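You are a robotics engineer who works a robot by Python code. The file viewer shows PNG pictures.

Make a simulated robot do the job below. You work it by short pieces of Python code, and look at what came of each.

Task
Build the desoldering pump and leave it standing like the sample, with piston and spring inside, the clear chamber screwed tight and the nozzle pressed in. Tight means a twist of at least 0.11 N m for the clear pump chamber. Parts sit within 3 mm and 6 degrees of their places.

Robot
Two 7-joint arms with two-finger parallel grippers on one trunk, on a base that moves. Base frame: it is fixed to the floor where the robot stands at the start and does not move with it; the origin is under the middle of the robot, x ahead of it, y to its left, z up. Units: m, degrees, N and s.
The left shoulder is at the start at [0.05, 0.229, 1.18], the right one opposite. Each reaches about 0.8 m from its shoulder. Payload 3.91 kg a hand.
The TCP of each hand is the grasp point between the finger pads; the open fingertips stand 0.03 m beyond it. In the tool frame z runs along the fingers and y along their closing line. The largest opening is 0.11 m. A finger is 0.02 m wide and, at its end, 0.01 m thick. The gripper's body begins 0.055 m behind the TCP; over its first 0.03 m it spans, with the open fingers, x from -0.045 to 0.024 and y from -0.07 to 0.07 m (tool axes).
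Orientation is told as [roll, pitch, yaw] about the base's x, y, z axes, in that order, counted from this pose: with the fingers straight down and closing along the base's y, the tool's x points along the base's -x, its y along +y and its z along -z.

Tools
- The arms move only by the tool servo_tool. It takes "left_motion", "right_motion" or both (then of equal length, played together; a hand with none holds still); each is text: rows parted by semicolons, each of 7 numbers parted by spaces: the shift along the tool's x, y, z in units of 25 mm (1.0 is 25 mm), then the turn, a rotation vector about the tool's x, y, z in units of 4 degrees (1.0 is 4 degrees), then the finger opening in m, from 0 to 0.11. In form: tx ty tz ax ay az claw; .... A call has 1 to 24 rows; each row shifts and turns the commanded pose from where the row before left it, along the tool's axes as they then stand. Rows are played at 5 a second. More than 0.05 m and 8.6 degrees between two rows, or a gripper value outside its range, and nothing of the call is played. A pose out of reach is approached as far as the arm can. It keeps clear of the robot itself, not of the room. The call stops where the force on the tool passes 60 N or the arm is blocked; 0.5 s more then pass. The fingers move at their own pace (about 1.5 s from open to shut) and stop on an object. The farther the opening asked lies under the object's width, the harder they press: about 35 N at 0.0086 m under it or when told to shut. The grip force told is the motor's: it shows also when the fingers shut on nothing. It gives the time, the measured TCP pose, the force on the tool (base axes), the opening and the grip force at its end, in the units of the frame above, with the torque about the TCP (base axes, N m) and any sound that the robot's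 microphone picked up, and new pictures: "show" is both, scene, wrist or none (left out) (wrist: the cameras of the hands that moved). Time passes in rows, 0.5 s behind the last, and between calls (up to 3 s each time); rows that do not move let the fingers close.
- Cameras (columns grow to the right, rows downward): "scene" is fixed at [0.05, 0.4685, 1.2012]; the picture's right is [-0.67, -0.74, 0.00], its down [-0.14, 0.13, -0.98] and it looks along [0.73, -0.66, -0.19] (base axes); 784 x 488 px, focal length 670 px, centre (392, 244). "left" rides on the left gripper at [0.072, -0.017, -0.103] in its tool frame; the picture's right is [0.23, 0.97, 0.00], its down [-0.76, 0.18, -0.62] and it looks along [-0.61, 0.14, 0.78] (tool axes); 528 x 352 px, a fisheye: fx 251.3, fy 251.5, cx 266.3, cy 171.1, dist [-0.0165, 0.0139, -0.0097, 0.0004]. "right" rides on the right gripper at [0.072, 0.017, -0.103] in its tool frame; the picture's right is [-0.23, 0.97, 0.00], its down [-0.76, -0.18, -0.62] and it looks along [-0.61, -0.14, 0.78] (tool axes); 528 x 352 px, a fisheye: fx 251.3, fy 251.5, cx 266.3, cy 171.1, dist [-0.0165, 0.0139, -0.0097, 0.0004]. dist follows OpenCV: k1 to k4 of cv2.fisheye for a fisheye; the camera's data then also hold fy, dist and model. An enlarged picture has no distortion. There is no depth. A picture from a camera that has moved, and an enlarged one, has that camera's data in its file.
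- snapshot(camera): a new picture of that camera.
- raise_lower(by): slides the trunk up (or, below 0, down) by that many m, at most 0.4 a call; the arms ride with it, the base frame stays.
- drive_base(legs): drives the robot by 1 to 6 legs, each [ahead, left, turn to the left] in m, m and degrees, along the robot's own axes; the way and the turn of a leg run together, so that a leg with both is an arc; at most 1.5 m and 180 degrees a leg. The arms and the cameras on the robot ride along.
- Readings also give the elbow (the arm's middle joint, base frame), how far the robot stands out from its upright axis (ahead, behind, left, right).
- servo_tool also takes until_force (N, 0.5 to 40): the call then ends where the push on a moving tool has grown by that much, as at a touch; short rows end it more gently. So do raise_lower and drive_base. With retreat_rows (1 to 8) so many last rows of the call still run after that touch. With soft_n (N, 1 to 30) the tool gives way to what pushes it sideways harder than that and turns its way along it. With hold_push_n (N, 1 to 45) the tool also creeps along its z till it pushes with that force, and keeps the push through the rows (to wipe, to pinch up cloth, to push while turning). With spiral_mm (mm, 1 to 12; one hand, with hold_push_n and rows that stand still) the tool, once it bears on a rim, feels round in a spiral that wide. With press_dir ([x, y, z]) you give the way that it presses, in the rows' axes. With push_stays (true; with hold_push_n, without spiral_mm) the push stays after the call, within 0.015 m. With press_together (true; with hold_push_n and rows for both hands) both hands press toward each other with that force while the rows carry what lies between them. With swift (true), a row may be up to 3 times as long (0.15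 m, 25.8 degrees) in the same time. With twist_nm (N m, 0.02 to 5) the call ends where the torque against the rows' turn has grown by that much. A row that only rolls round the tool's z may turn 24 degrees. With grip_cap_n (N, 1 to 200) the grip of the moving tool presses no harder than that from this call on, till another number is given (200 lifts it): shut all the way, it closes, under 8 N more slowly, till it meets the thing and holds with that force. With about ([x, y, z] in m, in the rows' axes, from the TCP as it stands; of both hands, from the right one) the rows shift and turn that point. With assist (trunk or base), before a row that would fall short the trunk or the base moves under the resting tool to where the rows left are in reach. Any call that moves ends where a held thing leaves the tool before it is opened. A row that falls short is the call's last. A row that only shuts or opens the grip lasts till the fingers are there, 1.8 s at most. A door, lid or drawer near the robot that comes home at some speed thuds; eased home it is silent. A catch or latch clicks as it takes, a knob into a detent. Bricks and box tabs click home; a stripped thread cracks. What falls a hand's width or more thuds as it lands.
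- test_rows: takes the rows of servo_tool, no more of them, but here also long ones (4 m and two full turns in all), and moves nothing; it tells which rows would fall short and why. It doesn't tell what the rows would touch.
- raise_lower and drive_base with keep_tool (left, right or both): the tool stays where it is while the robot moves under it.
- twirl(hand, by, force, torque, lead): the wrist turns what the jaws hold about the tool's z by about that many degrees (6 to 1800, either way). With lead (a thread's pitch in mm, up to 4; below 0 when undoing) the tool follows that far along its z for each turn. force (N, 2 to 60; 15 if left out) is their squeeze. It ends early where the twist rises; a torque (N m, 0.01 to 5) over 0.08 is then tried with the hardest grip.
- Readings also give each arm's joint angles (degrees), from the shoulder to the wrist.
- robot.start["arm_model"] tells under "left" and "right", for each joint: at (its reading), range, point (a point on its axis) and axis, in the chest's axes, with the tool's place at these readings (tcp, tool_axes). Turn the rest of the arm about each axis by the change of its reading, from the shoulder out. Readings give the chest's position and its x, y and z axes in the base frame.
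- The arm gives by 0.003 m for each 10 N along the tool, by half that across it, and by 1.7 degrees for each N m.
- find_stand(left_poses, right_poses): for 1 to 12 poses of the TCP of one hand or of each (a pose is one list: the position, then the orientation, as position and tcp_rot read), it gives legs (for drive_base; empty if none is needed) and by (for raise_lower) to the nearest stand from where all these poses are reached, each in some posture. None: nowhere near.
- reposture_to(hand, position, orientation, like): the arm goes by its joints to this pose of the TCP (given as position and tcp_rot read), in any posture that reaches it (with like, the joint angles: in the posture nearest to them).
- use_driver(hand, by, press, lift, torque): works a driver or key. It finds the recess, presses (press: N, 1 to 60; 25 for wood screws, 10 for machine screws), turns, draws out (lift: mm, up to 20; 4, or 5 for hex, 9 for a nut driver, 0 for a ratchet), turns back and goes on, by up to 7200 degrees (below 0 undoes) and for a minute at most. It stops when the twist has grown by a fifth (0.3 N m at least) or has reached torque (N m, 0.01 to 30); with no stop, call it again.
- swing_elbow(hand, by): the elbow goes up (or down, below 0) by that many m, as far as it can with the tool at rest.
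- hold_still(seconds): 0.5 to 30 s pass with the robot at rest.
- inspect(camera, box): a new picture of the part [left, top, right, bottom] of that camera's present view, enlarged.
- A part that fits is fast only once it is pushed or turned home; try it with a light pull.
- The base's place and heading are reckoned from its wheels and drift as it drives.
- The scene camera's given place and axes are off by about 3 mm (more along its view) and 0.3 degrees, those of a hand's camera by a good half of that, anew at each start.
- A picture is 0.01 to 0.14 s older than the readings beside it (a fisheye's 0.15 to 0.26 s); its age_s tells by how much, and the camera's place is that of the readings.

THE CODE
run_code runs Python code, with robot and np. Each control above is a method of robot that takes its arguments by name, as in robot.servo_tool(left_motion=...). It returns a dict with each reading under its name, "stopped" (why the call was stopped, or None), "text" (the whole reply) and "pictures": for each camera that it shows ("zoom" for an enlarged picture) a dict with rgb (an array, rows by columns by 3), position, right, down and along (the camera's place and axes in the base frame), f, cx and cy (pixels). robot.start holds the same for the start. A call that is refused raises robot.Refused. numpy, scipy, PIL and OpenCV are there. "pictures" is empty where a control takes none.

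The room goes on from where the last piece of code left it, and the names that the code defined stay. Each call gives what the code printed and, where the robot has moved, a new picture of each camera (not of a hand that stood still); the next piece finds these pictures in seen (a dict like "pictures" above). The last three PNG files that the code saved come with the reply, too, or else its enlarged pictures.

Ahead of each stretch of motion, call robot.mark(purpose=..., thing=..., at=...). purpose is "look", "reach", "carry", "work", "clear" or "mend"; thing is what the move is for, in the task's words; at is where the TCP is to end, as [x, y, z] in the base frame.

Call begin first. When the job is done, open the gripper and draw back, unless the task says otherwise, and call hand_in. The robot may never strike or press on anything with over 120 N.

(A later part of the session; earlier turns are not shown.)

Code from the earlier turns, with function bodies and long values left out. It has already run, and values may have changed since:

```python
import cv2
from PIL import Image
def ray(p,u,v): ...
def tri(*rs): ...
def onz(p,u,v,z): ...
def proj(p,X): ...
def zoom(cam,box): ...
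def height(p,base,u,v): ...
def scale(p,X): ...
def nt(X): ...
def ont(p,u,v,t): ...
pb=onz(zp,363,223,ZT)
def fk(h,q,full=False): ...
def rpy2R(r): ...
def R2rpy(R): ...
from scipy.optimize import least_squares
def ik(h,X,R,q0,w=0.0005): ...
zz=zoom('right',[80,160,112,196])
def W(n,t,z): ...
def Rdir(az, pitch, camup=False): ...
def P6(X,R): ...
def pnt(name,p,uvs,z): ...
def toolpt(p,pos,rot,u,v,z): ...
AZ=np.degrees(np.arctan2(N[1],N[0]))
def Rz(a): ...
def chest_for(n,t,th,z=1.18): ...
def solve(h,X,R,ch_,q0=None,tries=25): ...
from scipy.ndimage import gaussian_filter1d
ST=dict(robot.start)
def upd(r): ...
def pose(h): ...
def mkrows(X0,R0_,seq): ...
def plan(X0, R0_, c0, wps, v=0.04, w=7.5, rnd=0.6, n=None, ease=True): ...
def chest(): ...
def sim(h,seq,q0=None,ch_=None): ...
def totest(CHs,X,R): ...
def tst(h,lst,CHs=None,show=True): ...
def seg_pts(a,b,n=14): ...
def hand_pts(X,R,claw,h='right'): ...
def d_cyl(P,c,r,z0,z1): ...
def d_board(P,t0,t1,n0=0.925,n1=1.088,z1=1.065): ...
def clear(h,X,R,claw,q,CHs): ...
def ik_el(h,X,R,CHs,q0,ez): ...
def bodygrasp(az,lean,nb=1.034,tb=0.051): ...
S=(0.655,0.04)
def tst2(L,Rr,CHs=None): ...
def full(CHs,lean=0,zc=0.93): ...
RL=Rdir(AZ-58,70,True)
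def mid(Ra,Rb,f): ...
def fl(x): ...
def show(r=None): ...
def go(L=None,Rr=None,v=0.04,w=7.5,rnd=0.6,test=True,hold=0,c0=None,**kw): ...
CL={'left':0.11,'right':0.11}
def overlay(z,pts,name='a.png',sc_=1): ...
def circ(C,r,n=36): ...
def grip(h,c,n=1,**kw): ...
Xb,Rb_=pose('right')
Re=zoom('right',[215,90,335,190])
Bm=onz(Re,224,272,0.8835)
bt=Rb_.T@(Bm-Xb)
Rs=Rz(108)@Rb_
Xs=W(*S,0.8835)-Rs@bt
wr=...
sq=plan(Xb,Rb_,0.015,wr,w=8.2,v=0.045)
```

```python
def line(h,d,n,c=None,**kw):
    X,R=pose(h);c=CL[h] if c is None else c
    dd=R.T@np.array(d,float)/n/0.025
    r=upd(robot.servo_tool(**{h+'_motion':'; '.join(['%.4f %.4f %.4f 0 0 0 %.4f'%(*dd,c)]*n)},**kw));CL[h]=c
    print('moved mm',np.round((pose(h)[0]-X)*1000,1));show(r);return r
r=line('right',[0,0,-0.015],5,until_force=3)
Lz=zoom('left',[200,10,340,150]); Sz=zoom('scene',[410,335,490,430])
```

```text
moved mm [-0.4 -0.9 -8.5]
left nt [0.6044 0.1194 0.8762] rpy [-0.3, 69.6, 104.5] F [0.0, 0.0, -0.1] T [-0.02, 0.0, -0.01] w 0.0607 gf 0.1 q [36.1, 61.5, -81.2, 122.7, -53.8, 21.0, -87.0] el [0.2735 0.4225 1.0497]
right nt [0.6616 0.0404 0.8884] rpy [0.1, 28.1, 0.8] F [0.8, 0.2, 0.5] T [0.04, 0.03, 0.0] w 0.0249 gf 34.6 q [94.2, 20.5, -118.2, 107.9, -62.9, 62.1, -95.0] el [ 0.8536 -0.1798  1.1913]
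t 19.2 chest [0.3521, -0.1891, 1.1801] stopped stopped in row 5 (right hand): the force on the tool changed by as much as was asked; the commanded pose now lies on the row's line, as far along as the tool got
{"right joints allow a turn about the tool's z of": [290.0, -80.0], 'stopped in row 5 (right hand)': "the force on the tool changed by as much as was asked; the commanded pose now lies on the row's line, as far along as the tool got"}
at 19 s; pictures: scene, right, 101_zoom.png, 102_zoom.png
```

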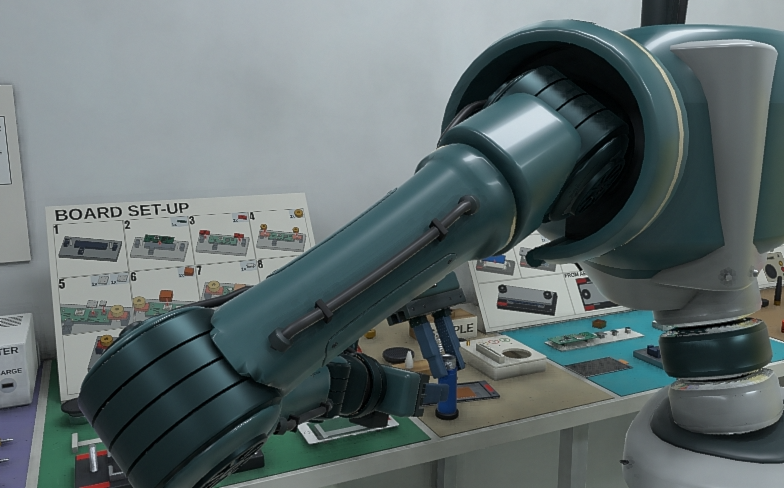

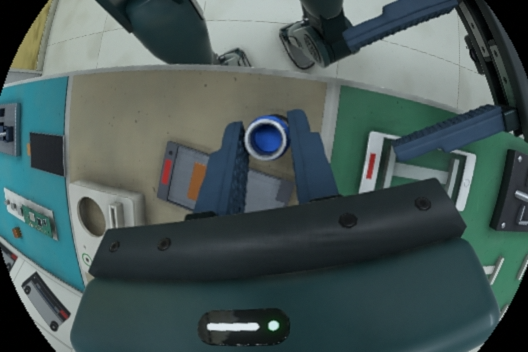

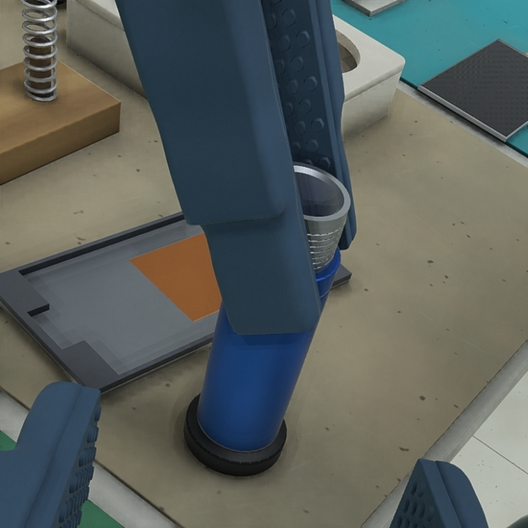

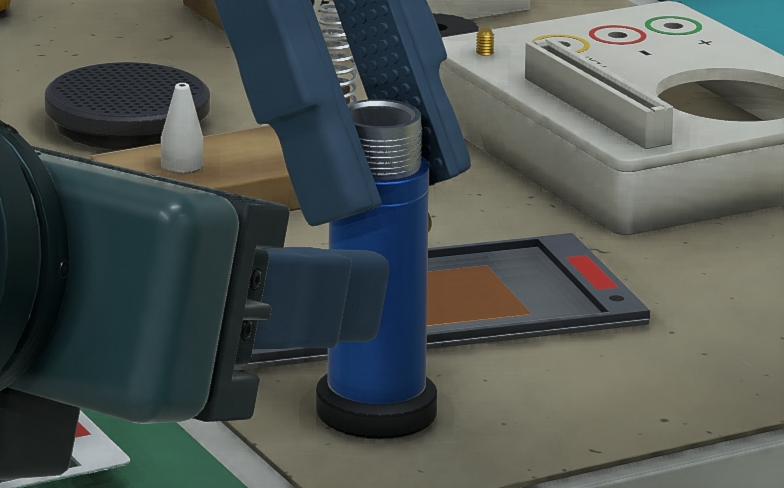

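```python
Sy=zoom('scene',[290,340,460,450])
Xl,Rl=pose('left')
pts=[]
for z in(-0.055,-0.085,-0.1,-0.12,-0.14,-0.16,-0.19):
    pts.append((np.array([Xl+Rl@np.array([x,0,z]) for x in(-0.07,-0.06,-0.05,-0.04,0)]),(255,0,0)))
overlay(Sy,pts,sc_=1.5)
Xr,Rr_=pose('right');Bm=Xr+Rr_@bt;print(nt(Bm))
print(nt(tri(ray(Sz,386,113),ray(Lz,313,192))[0]), nt(onz(Sz,386,113,0.8835)))
```

```text
[0.653  0.0385 0.8848]
[0.6499 0.0363 0.8845] [0.653  0.0344 0.8835]
at 19 s; pictures: a.png
```

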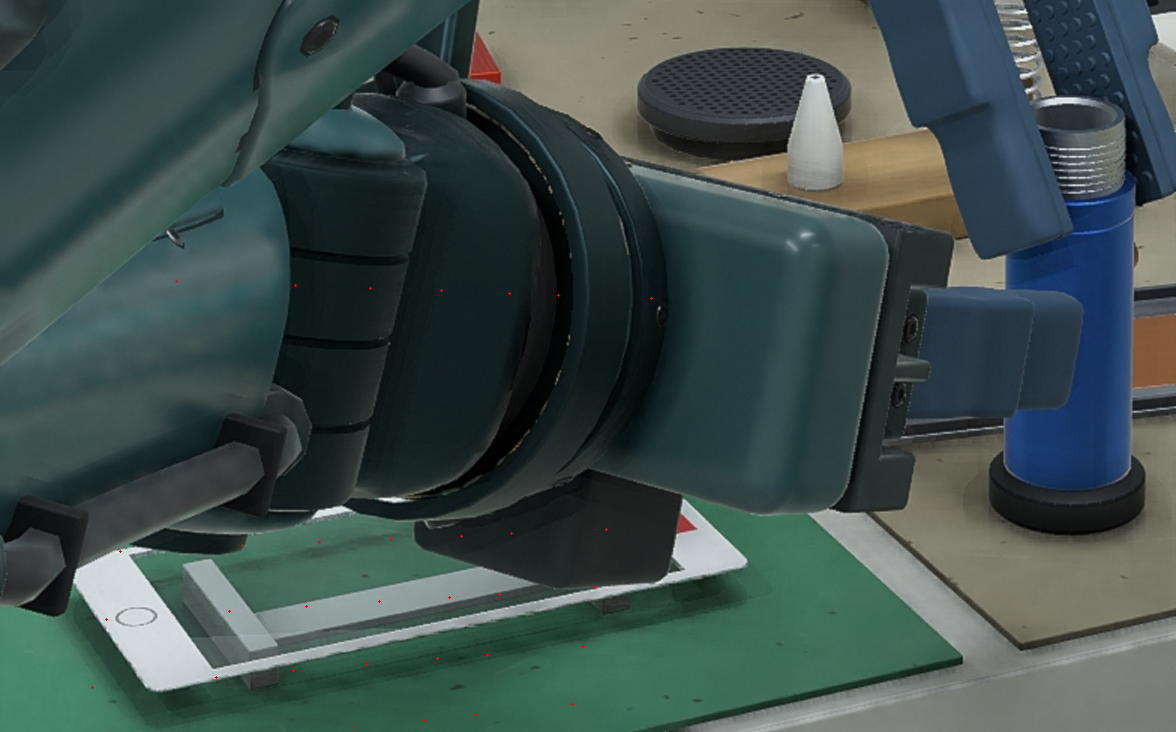

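```python
print(nt(onz(Lz,313,192,0.8835)),nt(onz(Lz,236,427,0.809)))
overlay(Lz,[(circ(W(0.651,0.0375,0.8835),0.011),(255,0,0)),(circ(W(0.651,0.0375,0.808),0.016),(255,0,0)),(circ(W(0.651,0.0375,0.801),0.016),(255,255,0))],sc_=1.6)
Xr,Rr_=pose('right')
Rp=Rdir(AZ-70,0);Rm=Rdir(AZ-25,0)
PN=nt(pb)
wr=[(Xr+[0,0,0.001],Rr_,0.046,0.02),(Xr-Rr_[:,2]*0.045+[0,0,0.02],Rr_,0.046,0.8),(W(0.80,-0.12,0.975),Rm,0.04),(W(0.83,-0.35,0.965),Rdir(AZ-45,0),0.04),(W(PN[0]+0.008,PN[1]+0.025,0.94),Rp,0.03)]
sq=plan(Xr,Rr_,0.046,wr,w=8.2,v=0.047);print(len(sq))
for (X,R,c),(q,e,a) in zip(sq,sim('right',sq)): print(nt(X),np.round(q),round(e,3),{k:round(v,3) for k,v in clear('right',X,R,c,q,chest()).items()})
print(robot.test_rows(right_motion=mkrows(Xr,Rr_,sq[-24:] if len(sq)>24 else sq))['text'])
```

```text
[0.6504 0.0354 0.8835] [0.6503 0.0402 0.809 ]
25
[0.6616 0.0404 0.8886] [  94.   20. -118.  108.  -63.   62.  -95.] 0.0 {'sample': 0.128, 'board': 0.227, 'board2': 0.191, 'wall': 0.245, 'chamber': 0.297}
[0.6616 0.0404 0.889 ] [  94.   20. -118.  108.  -63.   62.  -95.] 0.0 {'sample': 0.128, 'board': 0.227, 'board2': 0.191, 'wall': 0.245, 'chamber': 0.297}
[0.6631 0.0409 0.8937] [  95.   21. -118.  108.  -62.   63.  -95.] 0.0 {'sample': 0.13, 'board': 0.228, 'board2': 0.193, 'wall': 0.245, 'chamber': 0.297}
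[0.6704 0.0428 0.9144] [  97.   22. -116.  108.  -60.   65.  -96.] 0.0 {'sample': 0.138, 'board': 0.232, 'board2': 0.198, 'wall': 0.244, 'chamber': 0.296}
[0.6834 0.0395 0.9407] [ 100.   24. -115.  109.  -58.   68.  -95.] 0.0 {'sample': 0.15, 'board': 0.238, 'board2': 0.207, 'wall': 0.244, 'chamber': 0.296}
[0.7005 0.0201 0.9519] [ 104.   29. -116.  113.  -60.   67.  -90.] 0.0 {'sample': 0.157, 'board': 0.236, 'board2': 0.216, 'wall': 0.243, 'chamber': 0.295}
[ 0.7191 -0.0058  0.9566] [ 108.   35. -119.  118.  -64.   65.  -84.] 0.0 {'sample': 0.15, 'board': 0.225, 'board2': 0.223, 'wall': 0.245, 'chamber': 0.292}
[ 0.7377 -0.0321  0.9608] [ 112.   41. -122.  123.  -69.   65.  -77.] 0.0 {'sample': 0.138, 'board': 0.217, 'board2': 0.225, 'wall': 0.251, 'chamber': 0.28}
[ 0.7564 -0.0584  0.9651] [ 116.   47. -126.  127.  -73.   66.  -71.] 0.0 {'sample': 0.129, 'board': 0.216, 'board2': 0.211, 'wall': 0.26, 'chamber': 0.261}
[ 0.7746 -0.0843  0.9692] [ 119.   52. -128.  130.  -78.   67.  -66.] 0.0 {'sample': 0.112, 'board': 0.222, 'board2': 0.201, 'wall': 0.271, 'chamber': 0.249}
[ 0.792  -0.1126  0.9728] [ 123.   59. -131.  132.  -84.   70.  -62.] 0.0 {'sample': 0.089, 'board': 0.235, 'board2': 0.183, 'wall': 0.283, 'chamber': 0.244}
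[ 0.8032 -0.1502  0.9734] [ 126.   69. -134.  135.  -88.   75.  -62.] 0.0 {'sample': 0.066, 'board': 0.262, 'board2': 0.159, 'wall': 0.272, 'chamber': 0.25}
[ 0.8098 -0.1949  0.9717] [ 129.   82. -135.  136.  -91.   82.  -66.] 0.0 {'sample': 0.068, 'board': 0.297, 'board2': 0.138, 'wall': 0.263, 'chamber': 0.267}
[ 0.8157 -0.2405  0.9698] [ 129.   96. -132.  136.  -95.   90.  -73.] 0.0 {'sample': 0.097, 'board': 0.329, 'board2': 0.127, 'wall': 0.255, 'chamber': 0.293}
[ 0.8216 -0.2862  0.9678] [ 128.  107. -127.  134.  -98.   97.  -80.] 0.0 {'sample': 0.129, 'board': 0.364, 'board2': 0.119, 'wall': 0.248, 'chamber': 0.323}
[ 0.8255 -0.3306  0.9657] [ 126.  115. -121.  131. -100.  101.  -87.] 0.0 {'sample': 0.16, 'board': 0.401, 'board2': 0.114, 'wall': 0.243, 'chamber': 0.35}
[ 0.8194 -0.3748  0.9631] [ 123.  123. -116.  129. -102.  103.  -94.] 0.0 {'sample': 0.201, 'board': 0.443, 'board2': 0.117, 'wall': 0.248, 'chamber': 0.385}
[ 0.8045 -0.418   0.9599] [ 121.  131. -111.  127. -103.  105. -101.] 0.0 {'sample': 0.246, 'board': 0.487, 'board2': 0.128, 'wall': 0.263, 'chamber': 0.425}
[ 0.7884 -0.461   0.9567] [ 119.  137. -106.  124. -105.  105. -108.] 0.0 {'sample': 0.292, 'board': 0.533, 'board2': 0.141, 'wall': 0.278, 'chamber': 0.468}
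[ 0.7722 -0.5041  0.9535] [ 117.  141. -102.  120. -106.  105. -114.] 0.0 {'sample': 0.337, 'board': 0.575, 'board2': 0.154, 'wall': 0.295, 'chamber': 0.511}
[ 0.7561 -0.5471  0.9503] [ 115.  144.  -99.  115. -106.  104. -120.] 0.0 {'sample': 0.378, 'board': 0.616, 'board2': 0.167, 'wall': 0.311, 'chamber': 0.555}
[ 0.7403 -0.5892  0.9472] [ 102.  145.  -97.  108. -100.   93. -124.] 0.0 {'sample': 0.418, 'board': 0.657, 'board2': 0.18, 'wall': 0.327, 'chamber': 0.599}
[ 0.7243 -0.6321  0.944 ] [  93.  145.  -98.  100.  -94.   85. -128.] 0.0 {'sample': 0.46, 'board': 0.698, 'board2': 0.195, 'wall': 0.344, 'chamber': 0.64}
[ 0.7103 -0.6694  0.9413] [  94.  145.  -98.   92.  -93.   84. -133.] 0.0 {'sample': 0.497, 'board': 0.735, 'board2': 0.214, 'wall': 0.359, 'chamber': 0.675}
[ 0.704  -0.6862  0.94  ] [  94.  144.  -98.   88.  -93.   84. -135.] 0.0 {'sample': 0.514, 'board': 0.751, 'board2': 0.223, 'wall': 0.366, 'chamber': 0.691}
every row is in reach
at 19 s; pictures: scene, a.png
```

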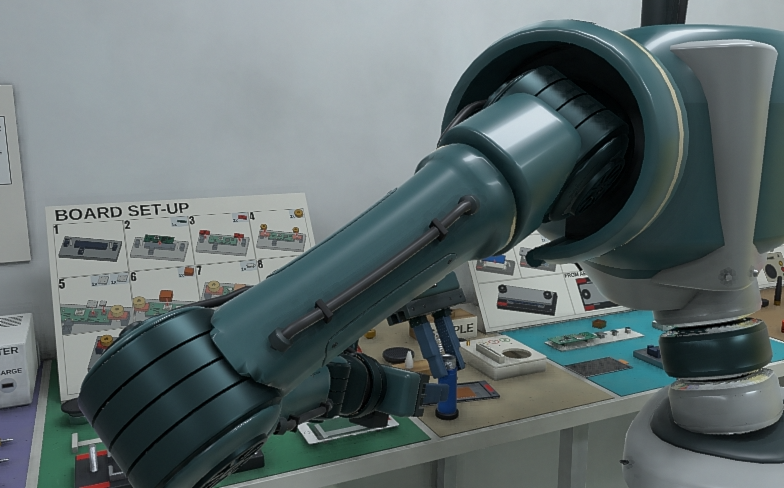

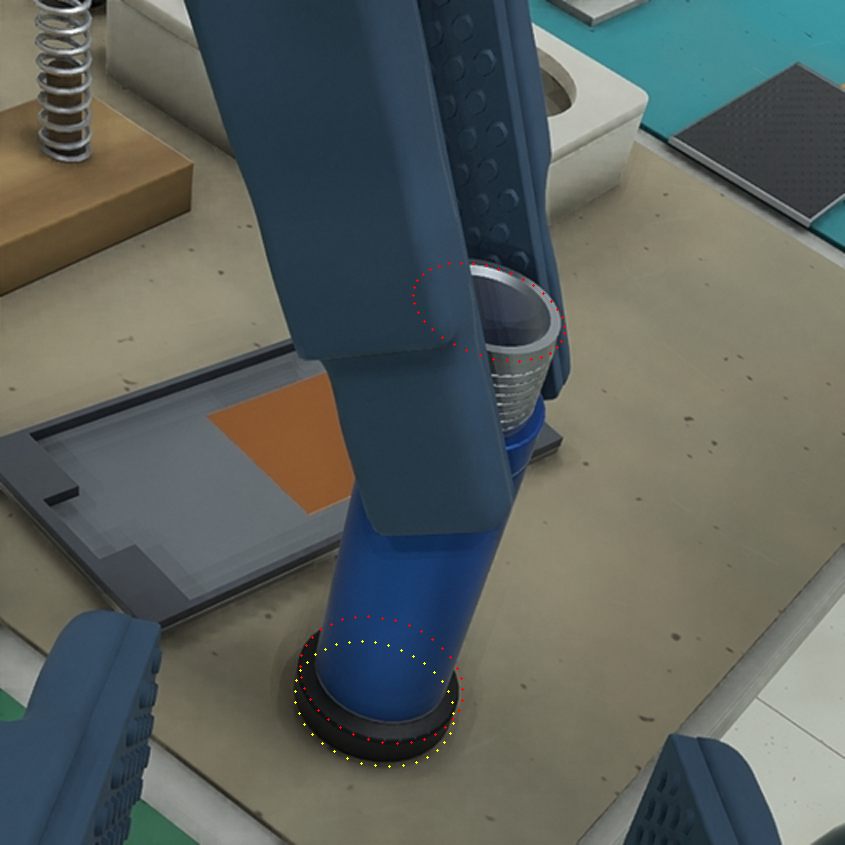

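```python
S=(0.652,0.038)
XL=W(*S,0.84)-RL[:,2]*0.01
robot.mark(purpose='clear',thing='pump body',at=fl(Xr-Rr_[:,2]*0.045+[0,0,0.02]))
r=grip('right',0.044,1)
Xr,Rr_=pose('right');Xl,Rl=pose('left')
wr=[(Xr-Rr_[:,2]*0.045+[0,0,0.02],Rr_,0.044,0.8),(W(0.81,-0.12,0.975),Rm,0.044),(W(0.84,-0.35,0.96),Rdir(AZ-45,0),0.044),(W(PN[0]+0.004,PN[1]+0.012,0.935),Rp,0.03)]
sr=plan(Xr,Rr_,0.044,wr,w=8.2,v=0.045);n=len(sr);print(n)
sl=[(Xl,Rl,0.06)]*2+plan(Xl,Rl,0.06,[(XL,RL,0.046)],v=0.012,n=9)
sl+=[(XL,RL,c) for c in(0.046,0.038,0.032,0.027,0.015)]
sl+=[(XL,RL,0.015)]*(n-len(sl))
ml=mkrows(Xl,Rl,sl);mr=mkrows(Xr,Rr_,sr)
t=robot.test_rows(left_motion=ml,right_motion=mr)['text'];print(t)
if 'every row is in reach' in t:
    robot.mark(purpose='reach',thing='piston',at=fl(W(PN[0],PN[1],0.885)))
    r=upd(robot.servo_tool(left_motion=ml,right_motion=mr));CL.update(left=0.015,right=0.03);show(r)
```

```text
left nt [0.6045 0.1194 0.8763] rpy [-0.4, 69.6, 104.5] F [-0.8, -0.3, 0.6] T [-0.01, 0.02, 0.0] w 0.0607 gf 0.0 q [36.1, 61.5, -81.2, 122.7, -53.8, 21.0, -87.0] el [0.2732 0.4256 1.0465]
right nt [0.6591 0.0402 0.8886] rpy [0.1, 28.1, 0.8] F [0.1, 0.8, -0.3] T [0.02, -0.01, -0.02] w 0.044 gf 0.0 q [94.2, 20.4, -118.2, 108.0, -63.0, 62.0, -94.8] el [ 0.8535 -0.1776  1.1915]
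t 19.7 chest [0.3522, -0.1891, 1.1801] stopped None
{'left_mean force': [0.18, 0.02, 0.09], 'right_mean force': [-0.06, -0.05, 0.09], "right joints allow a turn about the tool's z of": [290.0, -80.0]}
23
every row is in reach
left nt [0.6475 0.0449 0.8435] rpy [0.0, 70.0, 104.4] F [-0.6, 0.1, 0.7] T [0.0, 0.01, 0.0] w 0.0244 gf 32.2 q [45.4, 44.2, -96.4, 115.1, -67.3, 8.2, -72.3] el [0.3636 0.4042 1.0109]
right nt [ 0.7046 -0.6972  0.935 ] rpy [-0.2, 0.2, -87.0] F [-0.6, 1.0, -0.4] T [0.0, 0.0, 0.01] w 0.03 gf 0.1 q [100.8, 143.6, -96.8, 84.7, -98.7, 89.1, -138.0] el [ 0.4505 -0.538   1.1337]
t 24.9 chest [0.3521, -0.1891, 1.1806] stopped None
{"left joints allow a turn about the tool's z of": [110.0, -360.0], "right joints allow a turn about the tool's z of": [320.0, -30.0]}
at 25 s; pictures: scene, right, left
```

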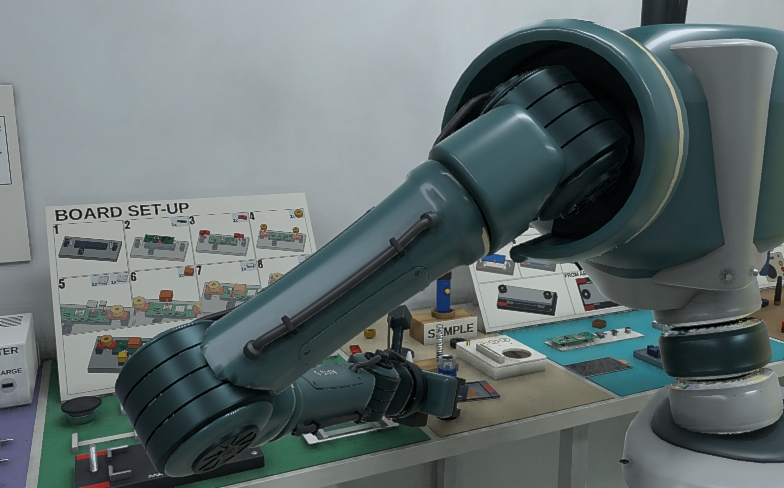

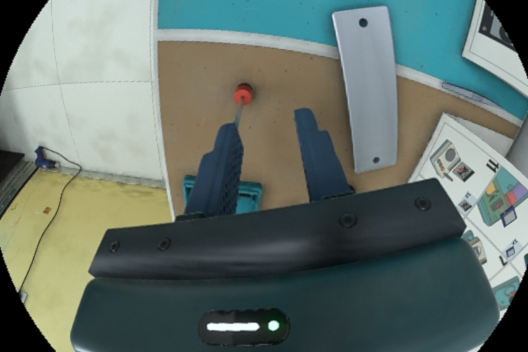

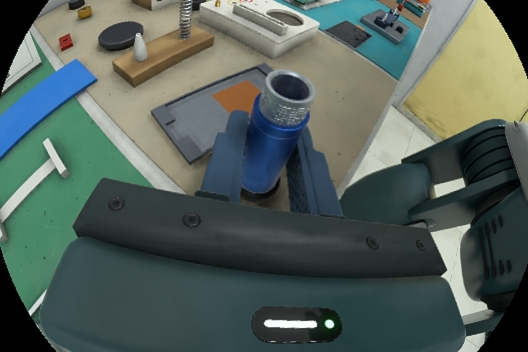

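```python
Pz=zoom('right',[215,75,275,135]); Lz=zoom('left',[235,50,335,150])
```

```text
at 25 s; pictures: 111_zoom.png, 112_zoom.png
```

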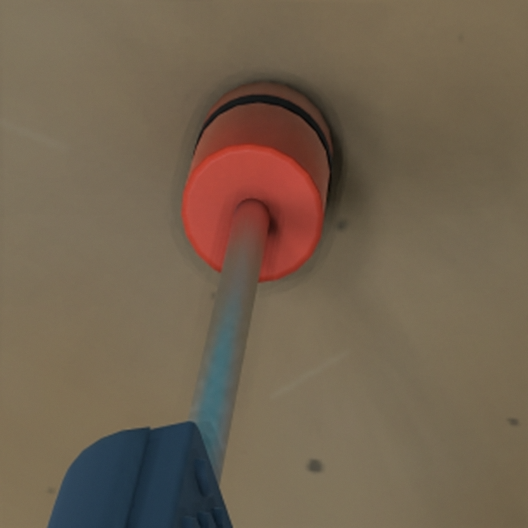

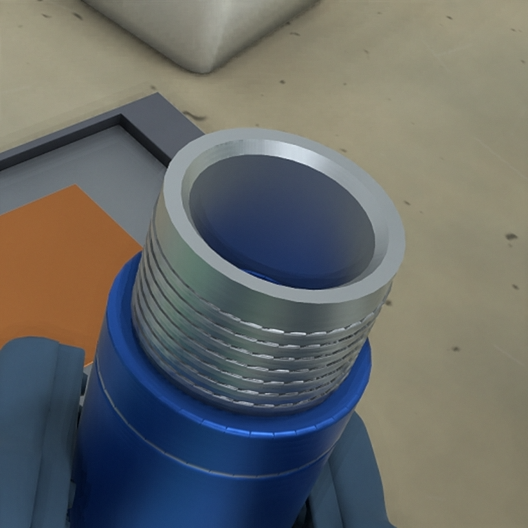

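```python
def fitc(p,uvs,r=None,z=None,z0=0.85):
    def f(x):
        zz=z if z is not None else x[2];rr=r if r is not None else x[2]
        return [np.linalg.norm(onz(p,u,v,zz)[:2]-x[:2])-rr for u,v in uvs]
    c=np.mean([onz(p,u,v,z if z is not None else z0) for u,v in uvs],0)
    s_=least_squares(f,[c[0],c[1],z0 if z is None else 0.01],x_scale=0.001,xtol=1e-14,ftol=1e-14,gtol=1e-14)
    return (np.array([*s_.x[:2],z if z is not None else s_.x[2]]), r if r is not None else s_.x[2], np.abs(s_.fun).max())
hp=[(183,212),(324,214),(256,145),(262,281),(203,163),(305,165),(303,262),(202,259)]
for z in(0.815,0.817,0.819): c,r_,e=fitc(Pz,hp,z=z);print(nt(c),r_,e)
c,r_,e=fitc(Pz,hp,z=0.817);Ph=c
print('tri',[ (nt(a),b) for a,b in [tri(ray(Pz,253,212),ray(zz,273,241))]])
overlay(Pz,[(circ(Ph,r_),(0,255,0)),(circ([*Ph[:2],0.801],r_),(255,255,0)),(np.array([[*Ph[:2],z] for z in np.arange(0.817,0.881,0.004)]),(0,255,0))],sc_=1.5)
mp=[(163,190),(405,240),(252,128),(320,303),(180,147),(375,182),(385,284),(225,267)]
c,r_,e=fitc(Lz,mp,r=0.011,z0=0.88);print('mouth',nt(c),e)
```

```text
[ 0.6846 -0.7135  0.815 ] 0.008195664631135519 0.0002840185937646265
[ 0.6847 -0.7127  0.817 ] 0.008121763236794418 0.0002814575598426381
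[ 0.6848 -0.7118  0.819 ] 0.008047861842453985 0.0002788965259412149
tri [(array([ 0.6865, -0.7058,  0.8274]), [0.00262911543417349, 0.0026291154341736745])]
mouth [0.6546 0.0343 0.8829] 0.0005846865227952403
at 25 s; pictures: a.png
```

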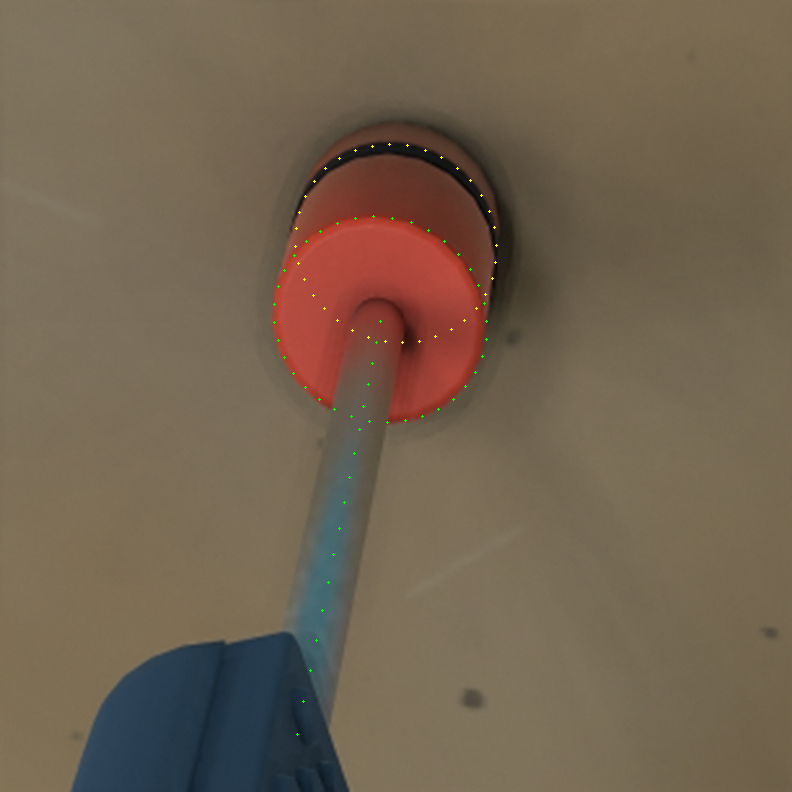

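```python
Ph,r_,e=fitc(Pz,hp,z=0.823);print(nt(Ph),r_)
h0=onz(zz,273,241,0.823);print('rod tip',height(zz,h0,120,398))
Rp=Rdir(AZ-70,0)
Xp=np.array([*Ph[:2],0.874])
robot.mark(purpose='reach',thing='piston',at=fl(Xp))
r=go(None,[(Xp+[0,0,0.045],Rp,0.03),(Xp,Rp,0.024)],v=0.014,rnd=0.5)
Pz2=zoom('right',[225,60,315,160])
```

```text
[ 0.685  -0.7102  0.823 ] 0.00790005905377351
rod tip [ 0.4522 -0.8792  0.884 ]
right rows 7 err mm [-0.8 -1.1 -0.8] deg 0.15
left nt [0.6476 0.0449 0.8435] rpy [-0.1, 70.0, 104.4] F [-0.3, 0.6, 0.4] T [0.0, 0.01, 0.0] w 0.0247 gf 32.2 q [44.8, 44.2, -95.9, 114.8, -67.1, 8.5, -72.7] el [0.3593 0.4042 1.0113]
right nt [ 0.6846 -0.7115  0.8732] rpy [0.1, -0.1, -87.2] F [1.2, -0.6, 0.6] T [0.0, 0.0, 0.0] w 0.0245 gf 0.1 q [106.0, 145.4, -105.0, 79.2, -101.8, 81.8, -143.4] el [ 0.4471 -0.5306  1.1089]
t 26.7 chest [0.3525, -0.1887, 1.1815] stopped None
{"right joints allow a turn about the tool's z of": [310.0, -30.0]}
at 27 s; pictures: scene, right, 115_zoom.png
```

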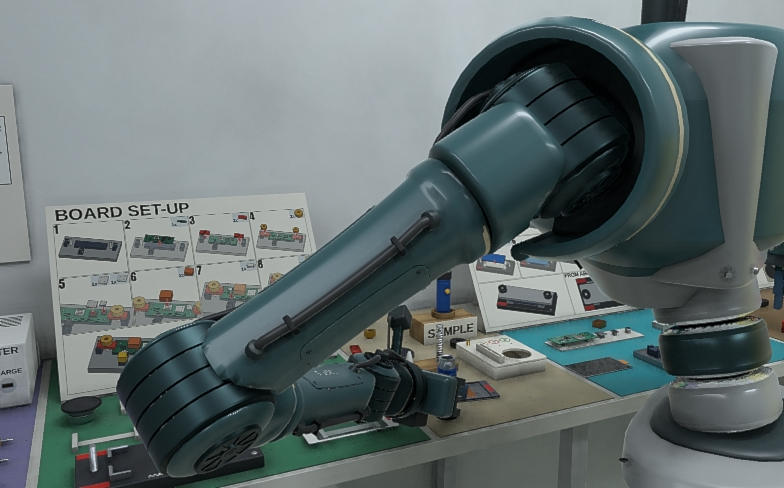

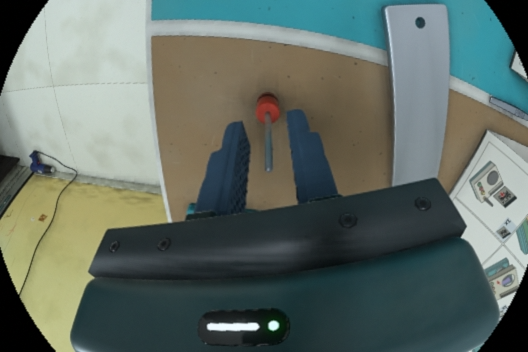

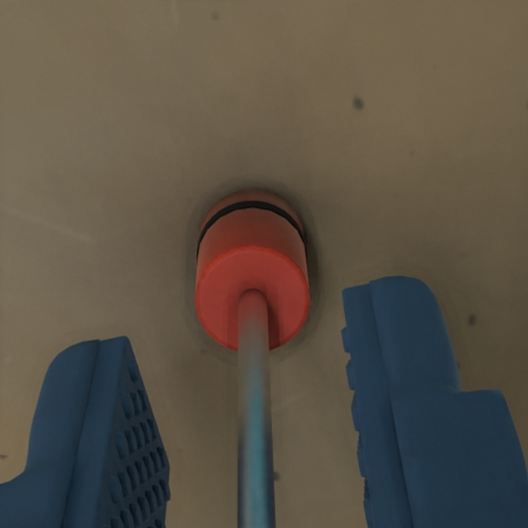

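```python
def intool(h,X): P,R=pose(h);return R.T@(X-P)
def tp(h,p,u,v,z): return toolpt(p,ST[h+'_position'],ST[h+'_tcp_rot'],u,v,z)
a=tp('right',Pz2,127,337,0.03);b=tp('right',Pz2,343,290,0.03);print(a,b,(a+b)/2)
hp2=[(195,298),(311,298),(252,246),(212,261),(294,261),(290,339),(214,339)]
c,r_,e=fitc(Pz2,hp2,z=0.823);print(intool('right',c),r_,e, nt(c))
print(tri(ray(Pz2,253,299),ray(Pz,253,212)))
```

```text
[ 0.0098 -0.0126  0.03  ] [0.0099 0.0141 0.03  ] [0.0099 0.0008 0.03  ]
[0.0016 0.0014 0.0502] 0.007921580983599843 7.998076017103409e-05 [ 0.6854 -0.7096  0.823 ]
(array([ 0.4457, -0.8796,  0.8241]), [0.0003835904836282749, 0.0003835904836284669])
at 27 s; pictures: none, as the robot has not moved
```

```python
r=grip('right',0.0,2)
Pz3=zoom('right',[225,60,315,160])
```

```text
left nt [0.6476 0.0449 0.8435] rpy [-0.1, 70.0, 104.4] F [-0.4, 0.2, 0.2] T [0.01, 0.01, 0.03] w 0.0247 gf 32.2 q [44.8, 44.2, -95.9, 114.8, -67.1, 8.5, -72.7] el [0.3593 0.4042 1.0113]
right nt [ 0.6845 -0.7116  0.8731] rpy [0.1, -0.1, -87.2] F [-0.2, -0.4, -0.7] T [0.0, -0.01, -0.02] w 0.0028 gf 34.8 q [106.0, 145.4, -105.0, 79.2, -101.8, 81.8, -143.4] el [ 0.4471 -0.5306  1.1089]
t 27.7 chest [0.3525, -0.1887, 1.1815] stopped None
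{'left_mean force': [0.22, 0.22, 0.89], 'right_mean force': [0.02, -0.1, 0.15], "right joints allow a turn about the tool's z of": [310.0, -30.0]}
at 28 s; pictures: scene, right, 118_zoom.png
```

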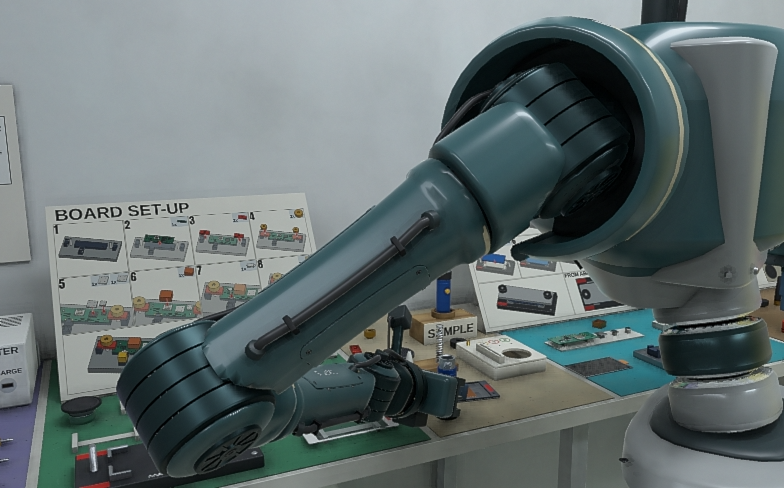

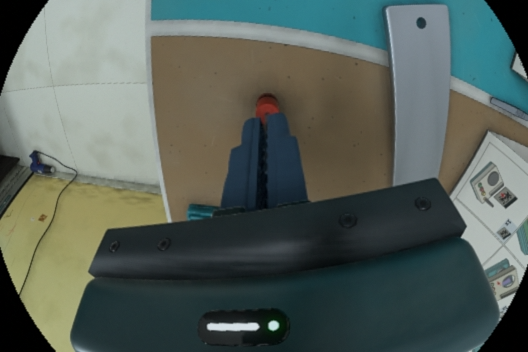

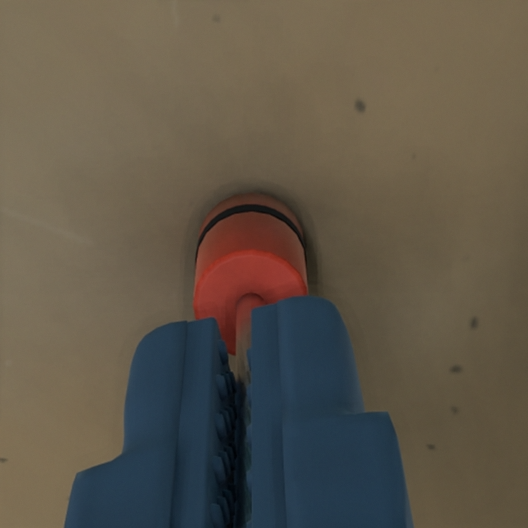

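```python
Xr,Rr_=pose('right')
ph_t=np.array([0.0012,0.0,0.072])
M=W(0.6535,0.036,0.884)
Ri=Rdir(AZ+20,0)
Xi=M+[0,0,0.008]-Ri@ph_t
wr=[(Xr+W(0.005,0.01,0.06),Rr_,0,0.7),(W(0.84,-0.35,0.975),Rdir(AZ-35,0),0),(W(0.79,-0.12,0.99),Rdir(AZ-8,0),0),(Xi+W(0.004,-0.004,0.025),Ri,0,0.9),(Xi,Ri,0,0.4)]
print(len(plan(Xr,Rr_,0,wr,v=0.046)))
robot.mark(purpose='carry',thing='piston',at=fl(Xi-[0,0,0.028]))
r=go(None,wr,v=0.046)
if r: Pz4=zoom('right',[225,55,315,145]); Lz=zoom('left',[235,10,345,120]); Sz=zoom('scene',[420,320,480,390])
```

```text
24
right rows 24 err mm [-1.6 -0.3 -1. ] deg 0.42
left nt [0.6475 0.0449 0.8435] rpy [-0.1, 70.0, 104.4] F [-0.9, 0.1, 0.7] T [-0.01, -0.03, 0.01] w 0.0247 gf 32.4 q [45.7, 44.3, -96.7, 115.3, -67.4, 8.0, -71.9] el [0.3612 0.4028 1.0113]
right nt [0.6532 0.0356 0.963 ] rpy [-0.1, -0.2, 2.5] F [-0.6, -0.5, 0.4] T [0.03, 0.02, -0.03] w 0.0028 gf 34.5 q [95.2, 21.5, -99.9, 128.2, -91.3, 80.8, -63.0] el [ 0.8525 -0.1814  1.2042]
t 32.9 chest [0.3536, -0.1888, 1.1788] stopped None
{"right joints allow a turn about the tool's z of": [230.0, -100.0]}
at 33 s; pictures: scene, right, 122_zoom.png, 123_zoom.png, 124_zoom.png
```

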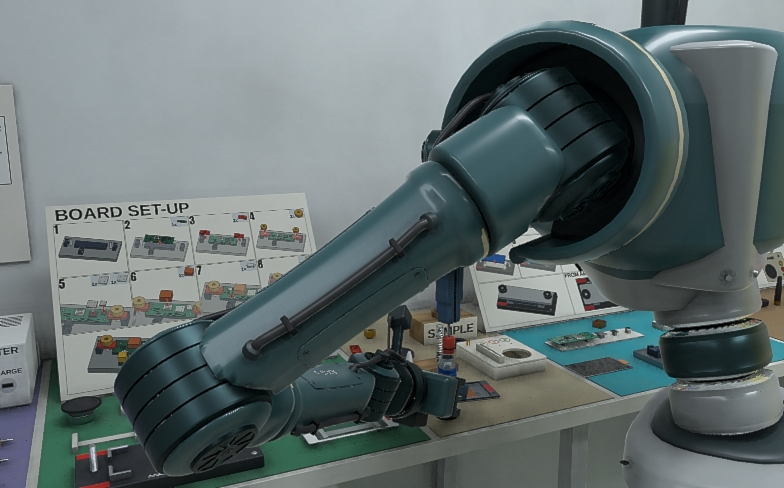

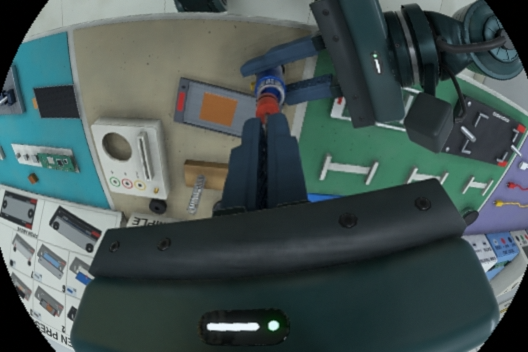

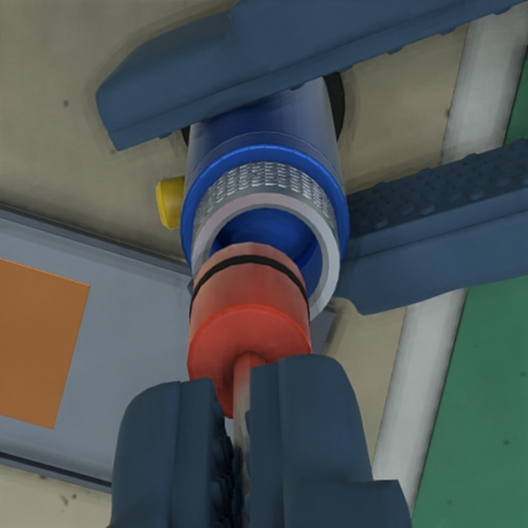

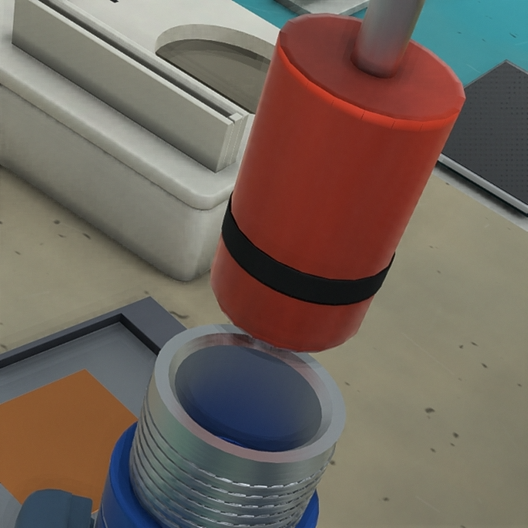

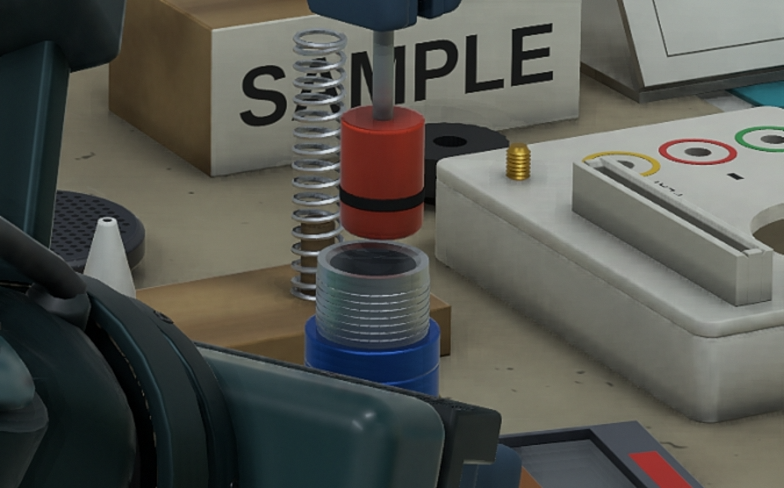

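```python
def rect(p,C,zlo,zhi,half=0.02,res=0.0001):
    C=np.array(C,float);d=C[:2]-p['position'][:2];d/=np.linalg.norm(d);e=np.array([d[1],-d[0],0])
    us=np.arange(-half,half,res)+res/2;zs_=np.arange(zhi,zlo,-res)
    G=np.array([C[0],C[1],0])+us[None,:,None]*e+zs_[:,None,None]*np.array([0,0,1.])-p['position']
    a=G@p['along'];mx=(p['cx']+p['f']*(G@p['right'])/a).astype(np.float32);my=(p['cy']+p['f']*(G@p['down'])/a).astype(np.float32)
    return cv2.remap(p['rgb'],mx,my,cv2.INTER_CUBIC),e,us,zs_
def views(ps,C,zlo,zhi,half=0.02,res=0.0001,name='a.png',marks=(-0.011,-0.008,0,0.008,0.011)):
    ims=[];out=[]
    for p in ps:
        im,e,us,zs_=rect(p,C,zlo,zhi,half,res);out.append((im.copy(),e,us,zs_))
        for m in marks:
            i=int(round((m+half)/res));im[::8,i]=(0,255,0)
        for z in np.arange(np.ceil(zlo*100)/100,zhi,0.01):
            j=int((zhi-z)/res);cv2.putText(im,'%.2f'%z,(0,j),0,0.4,(255,255,0),1);im[min(j,len(im)-1),:25]=(255,255,0)
        ims.append(im);print('right dir (n,t)',nt(e)[:2])
    Image.fromarray(np.hstack(ims)).save(name);return out
def edges(o,z,dz=0.001,k=6):
    im,e,us,zs_=o;m=np.abs(zs_-z)<dz;pr=gaussian_filter1d(im[m].astype(float).mean(0),1.0,axis=0)
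    g=np.linalg.norm(np.gradient(pr,axis=0),axis=1)
    from scipy.signal import find_peaks
    i,_=find_peaks(g,distance=5);i=sorted(i[np.argsort(-g[i])[:k]])
    return [(round(us[j]*1000,2),int(g[j])) for j in i]
o=views([Lz,Pz4,Sz],M,0.85,0.925)
for a in o: print('piston',edges(a,0.905),'\n thread',edges(a,0.880),'\n blue',edges(a,0.865))
```

```text
right dir (n,t) [-0.9432 -0.3322]
right dir (n,t) [ 0.1362 -0.9907]
right dir (n,t) [-0.4974 -0.8675]
piston [(-10.45, 15), (-9.65, 5), (-8.35, 34), (6.35, 3), (7.35, 26), (19.65, 18)] 
 thread [(-11.45, 11), (-8.05, 8), (6.75, 8), (7.25, 9), (8.05, 6), (10.75, 9)] 
 blue [(-13.75, 20), (-10.25, 6), (-9.65, 7), (3.35, 7), (4.75, 5), (5.35, 7)]
piston [(-18.85, 8), (-18.35, 7), (-9.25, 7), (-7.15, 9), (3.05, 5), (9.15, 27)] 
 thread [(-12.15, 43), (-9.45, 25), (-6.35, 19), (7.35, 20), (8.35, 29), (9.05, 30)] 
 blue [(-12.55, 34), (-10.75, 20), (-9.75, 26), (6.55, 21), (9.55, 20), (11.55, 19)]
piston [(-15.75, 6), (-10.25, 6), (-7.65, 11), (-6.75, 11), (9.05, 25), (12.55, 4)] 
 thread [(-15.35, 3), (-14.25, 10), (-11.35, 19), (-9.25, 4), (8.55, 4), (10.55, 12)] 
 blue [(-13.35, 9), (-12.05, 3), (11.35, 3), (12.75, 29), (14.75, 20), (18.05, 2)]
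at 33 s; pictures: a.png
```

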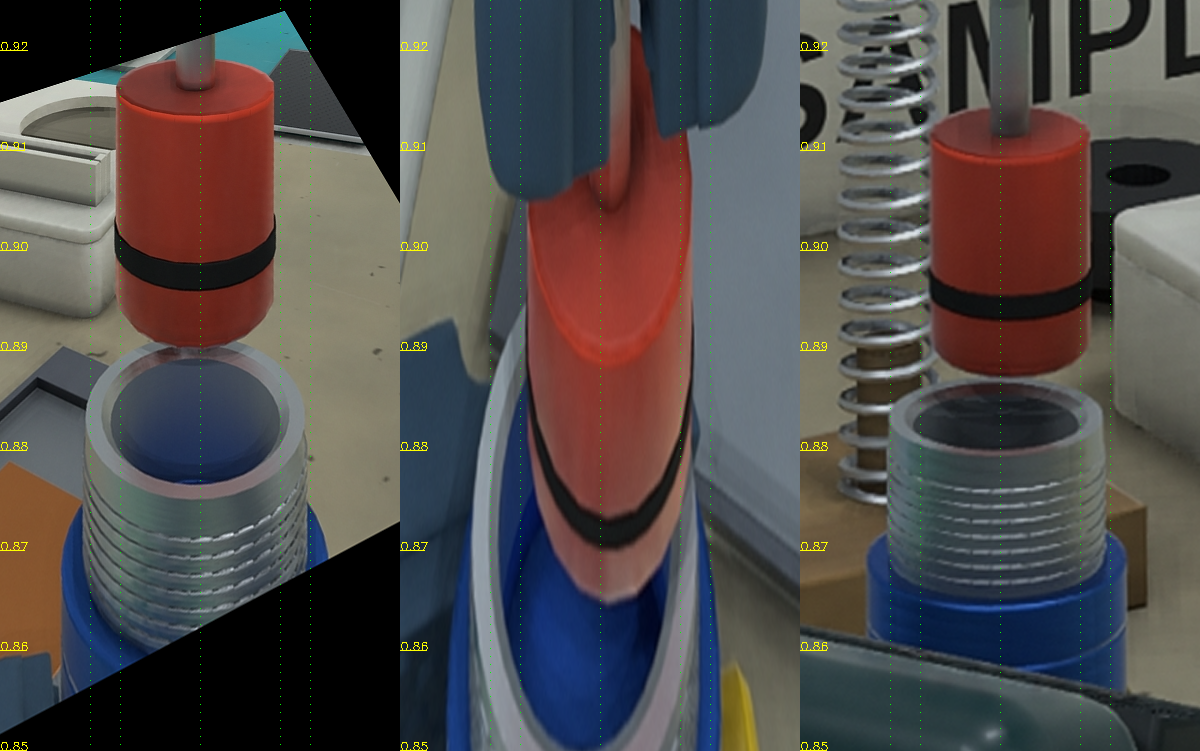

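```python
r=line('right',W(-0.0009,0.0023,-0.0045),2)
def trio(boxL=[235,10,345,120],boxR=[225,55,315,145],boxS=[420,320,480,390]):
    return [zoom('left',boxL),zoom('right',boxR),zoom('scene',boxS)]
ps=trio()
o=views(ps,M,0.85,0.925)
for a in o: print('piston',edges(a,0.902),'\n thread',edges(a,0.880),'\n blue',edges(a,0.865))
```

```text
moved mm [ 0.   3.3 -5.8]
left nt [0.6475 0.0449 0.8435] rpy [-0.1, 70.0, 104.4] F [-0.1, 0.3, 1.6] T [-0.05, -0.02, 0.01] w 0.0247 gf 32.4 q [45.8, 44.3, -96.7, 115.3, -67.4, 8.0, -71.9] el [0.3631 0.4056 1.0093]
right nt [0.6522 0.0388 0.9572] rpy [-0.1, -0.3, 2.5] F [-0.1, 0.0, 0.3] T [0.02, 0.02, -0.01] w 0.0028 gf 35.0 q [94.6, 20.8, -100.4, 127.5, -92.0, 80.6, -63.0] el [ 0.8546 -0.1784  1.1987]
t 33.8 chest [0.3536, -0.1888, 1.1788] stopped None
{"right joints allow a turn about the tool's z of": [230.0, -100.0]}
right dir (n,t) [-0.9432 -0.3322]
right dir (n,t) [ 0.0825 -0.9966]
right dir (n,t) [-0.4974 -0.8675]
piston [(-15.85, 2), (-12.25, 2), (-9.85, 4), (-8.95, 31), (6.85, 6), (7.45, 26)] 
 thread [(-11.45, 13), (-9.05, 7), (6.65, 8), (7.25, 8), (8.05, 8), (10.75, 12)] 
 blue [(-13.75, 23), (-10.25, 8), (-9.55, 6), (3.35, 9), (4.85, 6), (5.35, 8)]
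piston [(-14.75, 8), (-13.75, 4), (-9.05, 2), (-1.55, 5), (3.75, 4), (4.45, 25)] 
 thread [(-13.35, 32), (-10.95, 25), (3.25, 28), (4.35, 29), (6.75, 34), (8.35, 47)] 
 blue [(-15.85, 17), (-12.65, 29), (-10.55, 15), (4.05, 19), (8.65, 18), (10.65, 27)]
piston [(-16.25, 13), (-15.75, 5), (-10.65, 7), (-9.35, 22), (6.65, 31), (11.35, 47)] 
 thread [(-15.35, 3), (-14.25, 10), (-11.35, 20), (-9.25, 4), (8.55, 4), (10.55, 14)] 
 blue [(-13.45, 9), (-12.15, 3), (11.35, 3), (12.75, 28), (14.75, 20), (18.05, 2)]
at 34 s; pictures: scene, right, a.png
```

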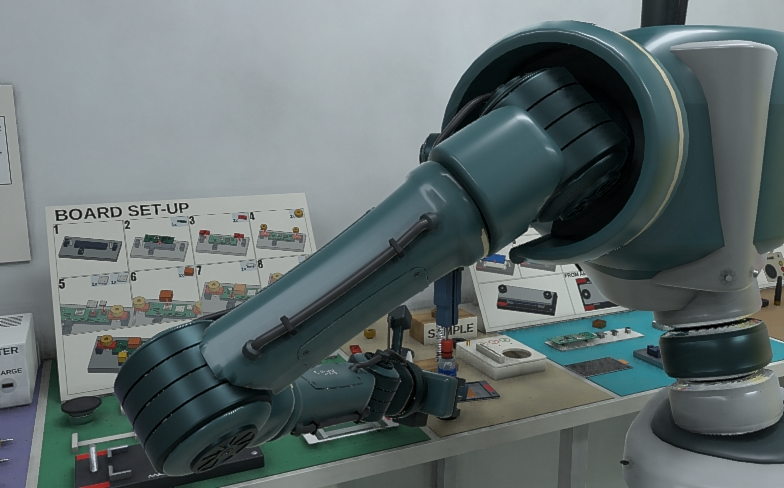

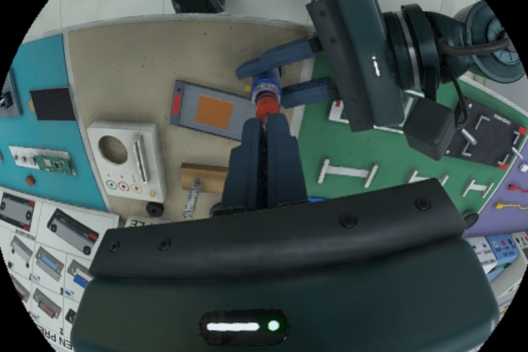

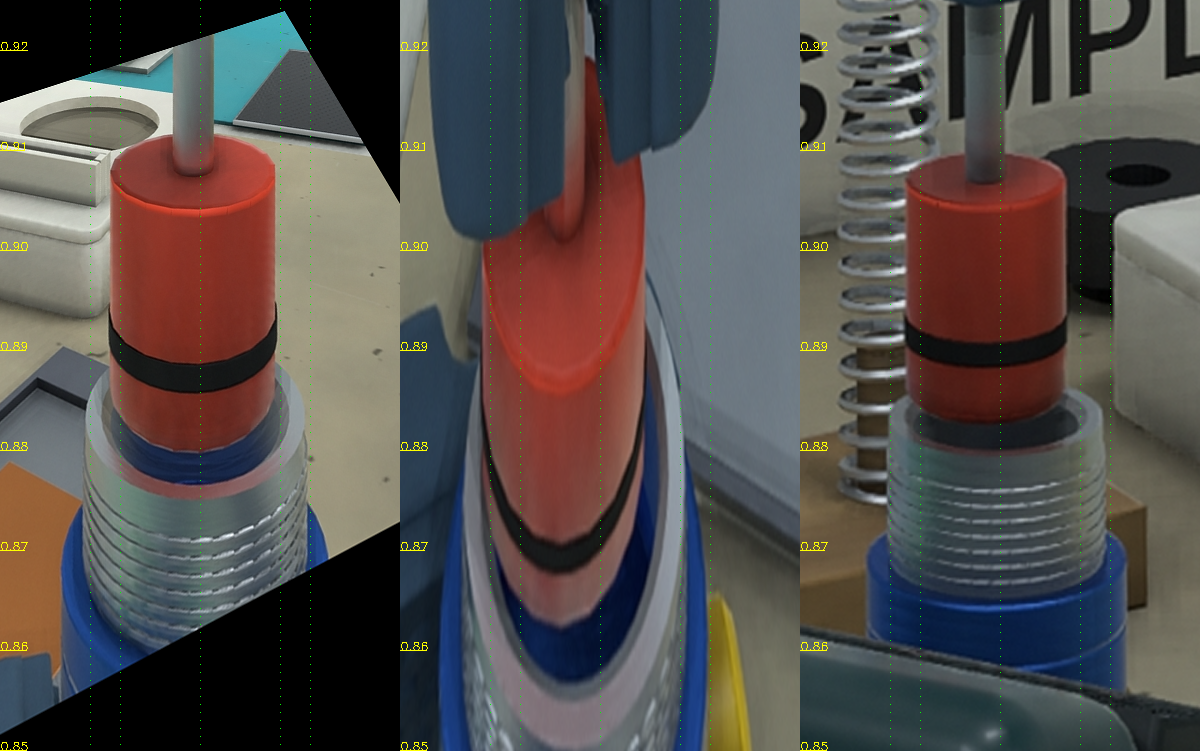

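```python
def steps(h,ds,c=None,**kw):
    X,R=pose(h);c=CL[h] if c is None else c
    rows='; '.join('%.4f %.4f %.4f 0 0 0 %.4f'%(*(R.T@np.array(d,float)/0.025),c) for d in ds)
    r=upd(robot.servo_tool(**{h+'_motion':rows},**kw));CL[h]=c
    print('moved mm',np.round(nt(pose(h)[0]-X)*1000,1));show(r);return r
robot.mark(purpose='work',thing='piston',at=fl(pose('right')[0]-[0,0,0.021]))
r=steps('right',[W(0,-0.0008,-0.0005),W(0,0,-0.001),W(0,0,-0.002)]+[W(0,0,-0.003)]*8,until_force=8)
ps=trio();o=views(ps,M,0.85,0.925)
```

```text
moved mm [  1.5  -0.7 -21. ]
left nt [0.6478 0.0451 0.8435] rpy [0.0, 70.0, 104.5] F [-0.3, -0.5, 0.1] T [-0.01, 0.01, 0.01] w 0.0247 gf 31.9 q [46.0, 44.3, -96.8, 115.4, -67.4, 8.0, -71.7] el [0.3631 0.4056 1.0093]
right nt [0.6537 0.0381 0.9362] rpy [-0.1, 0.1, 2.7] F [0.8, -1.8, 0.9] T [0.0, 0.0, 0.02] w 0.0028 gf 35.0 q [93.1, 20.5, -103.4, 126.8, -94.9, 78.6, -63.0] el [ 0.8547 -0.1748  1.1875]
t 36.6 chest [0.3532, -0.1886, 1.1783] stopped stopped in row 11 (right hand): the force on the tool changed by as much as was asked; the commanded pose now lies on the row's line, as far along as the tool got
{"right joints allow a turn about the tool's z of": [240.0, -110.0], 'stopped in row 11 (right hand)': "the force on the tool changed by as much as was asked; the commanded pose now lies on the row's line, as far along as the tool got"}
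right dir (n,t) [-0.9444 -0.3288]
right dir (n,t) [ 0.0733 -0.9973]
right dir (n,t) [-0.4974 -0.8675]
at 37 s; pictures: scene, right, a.png
```

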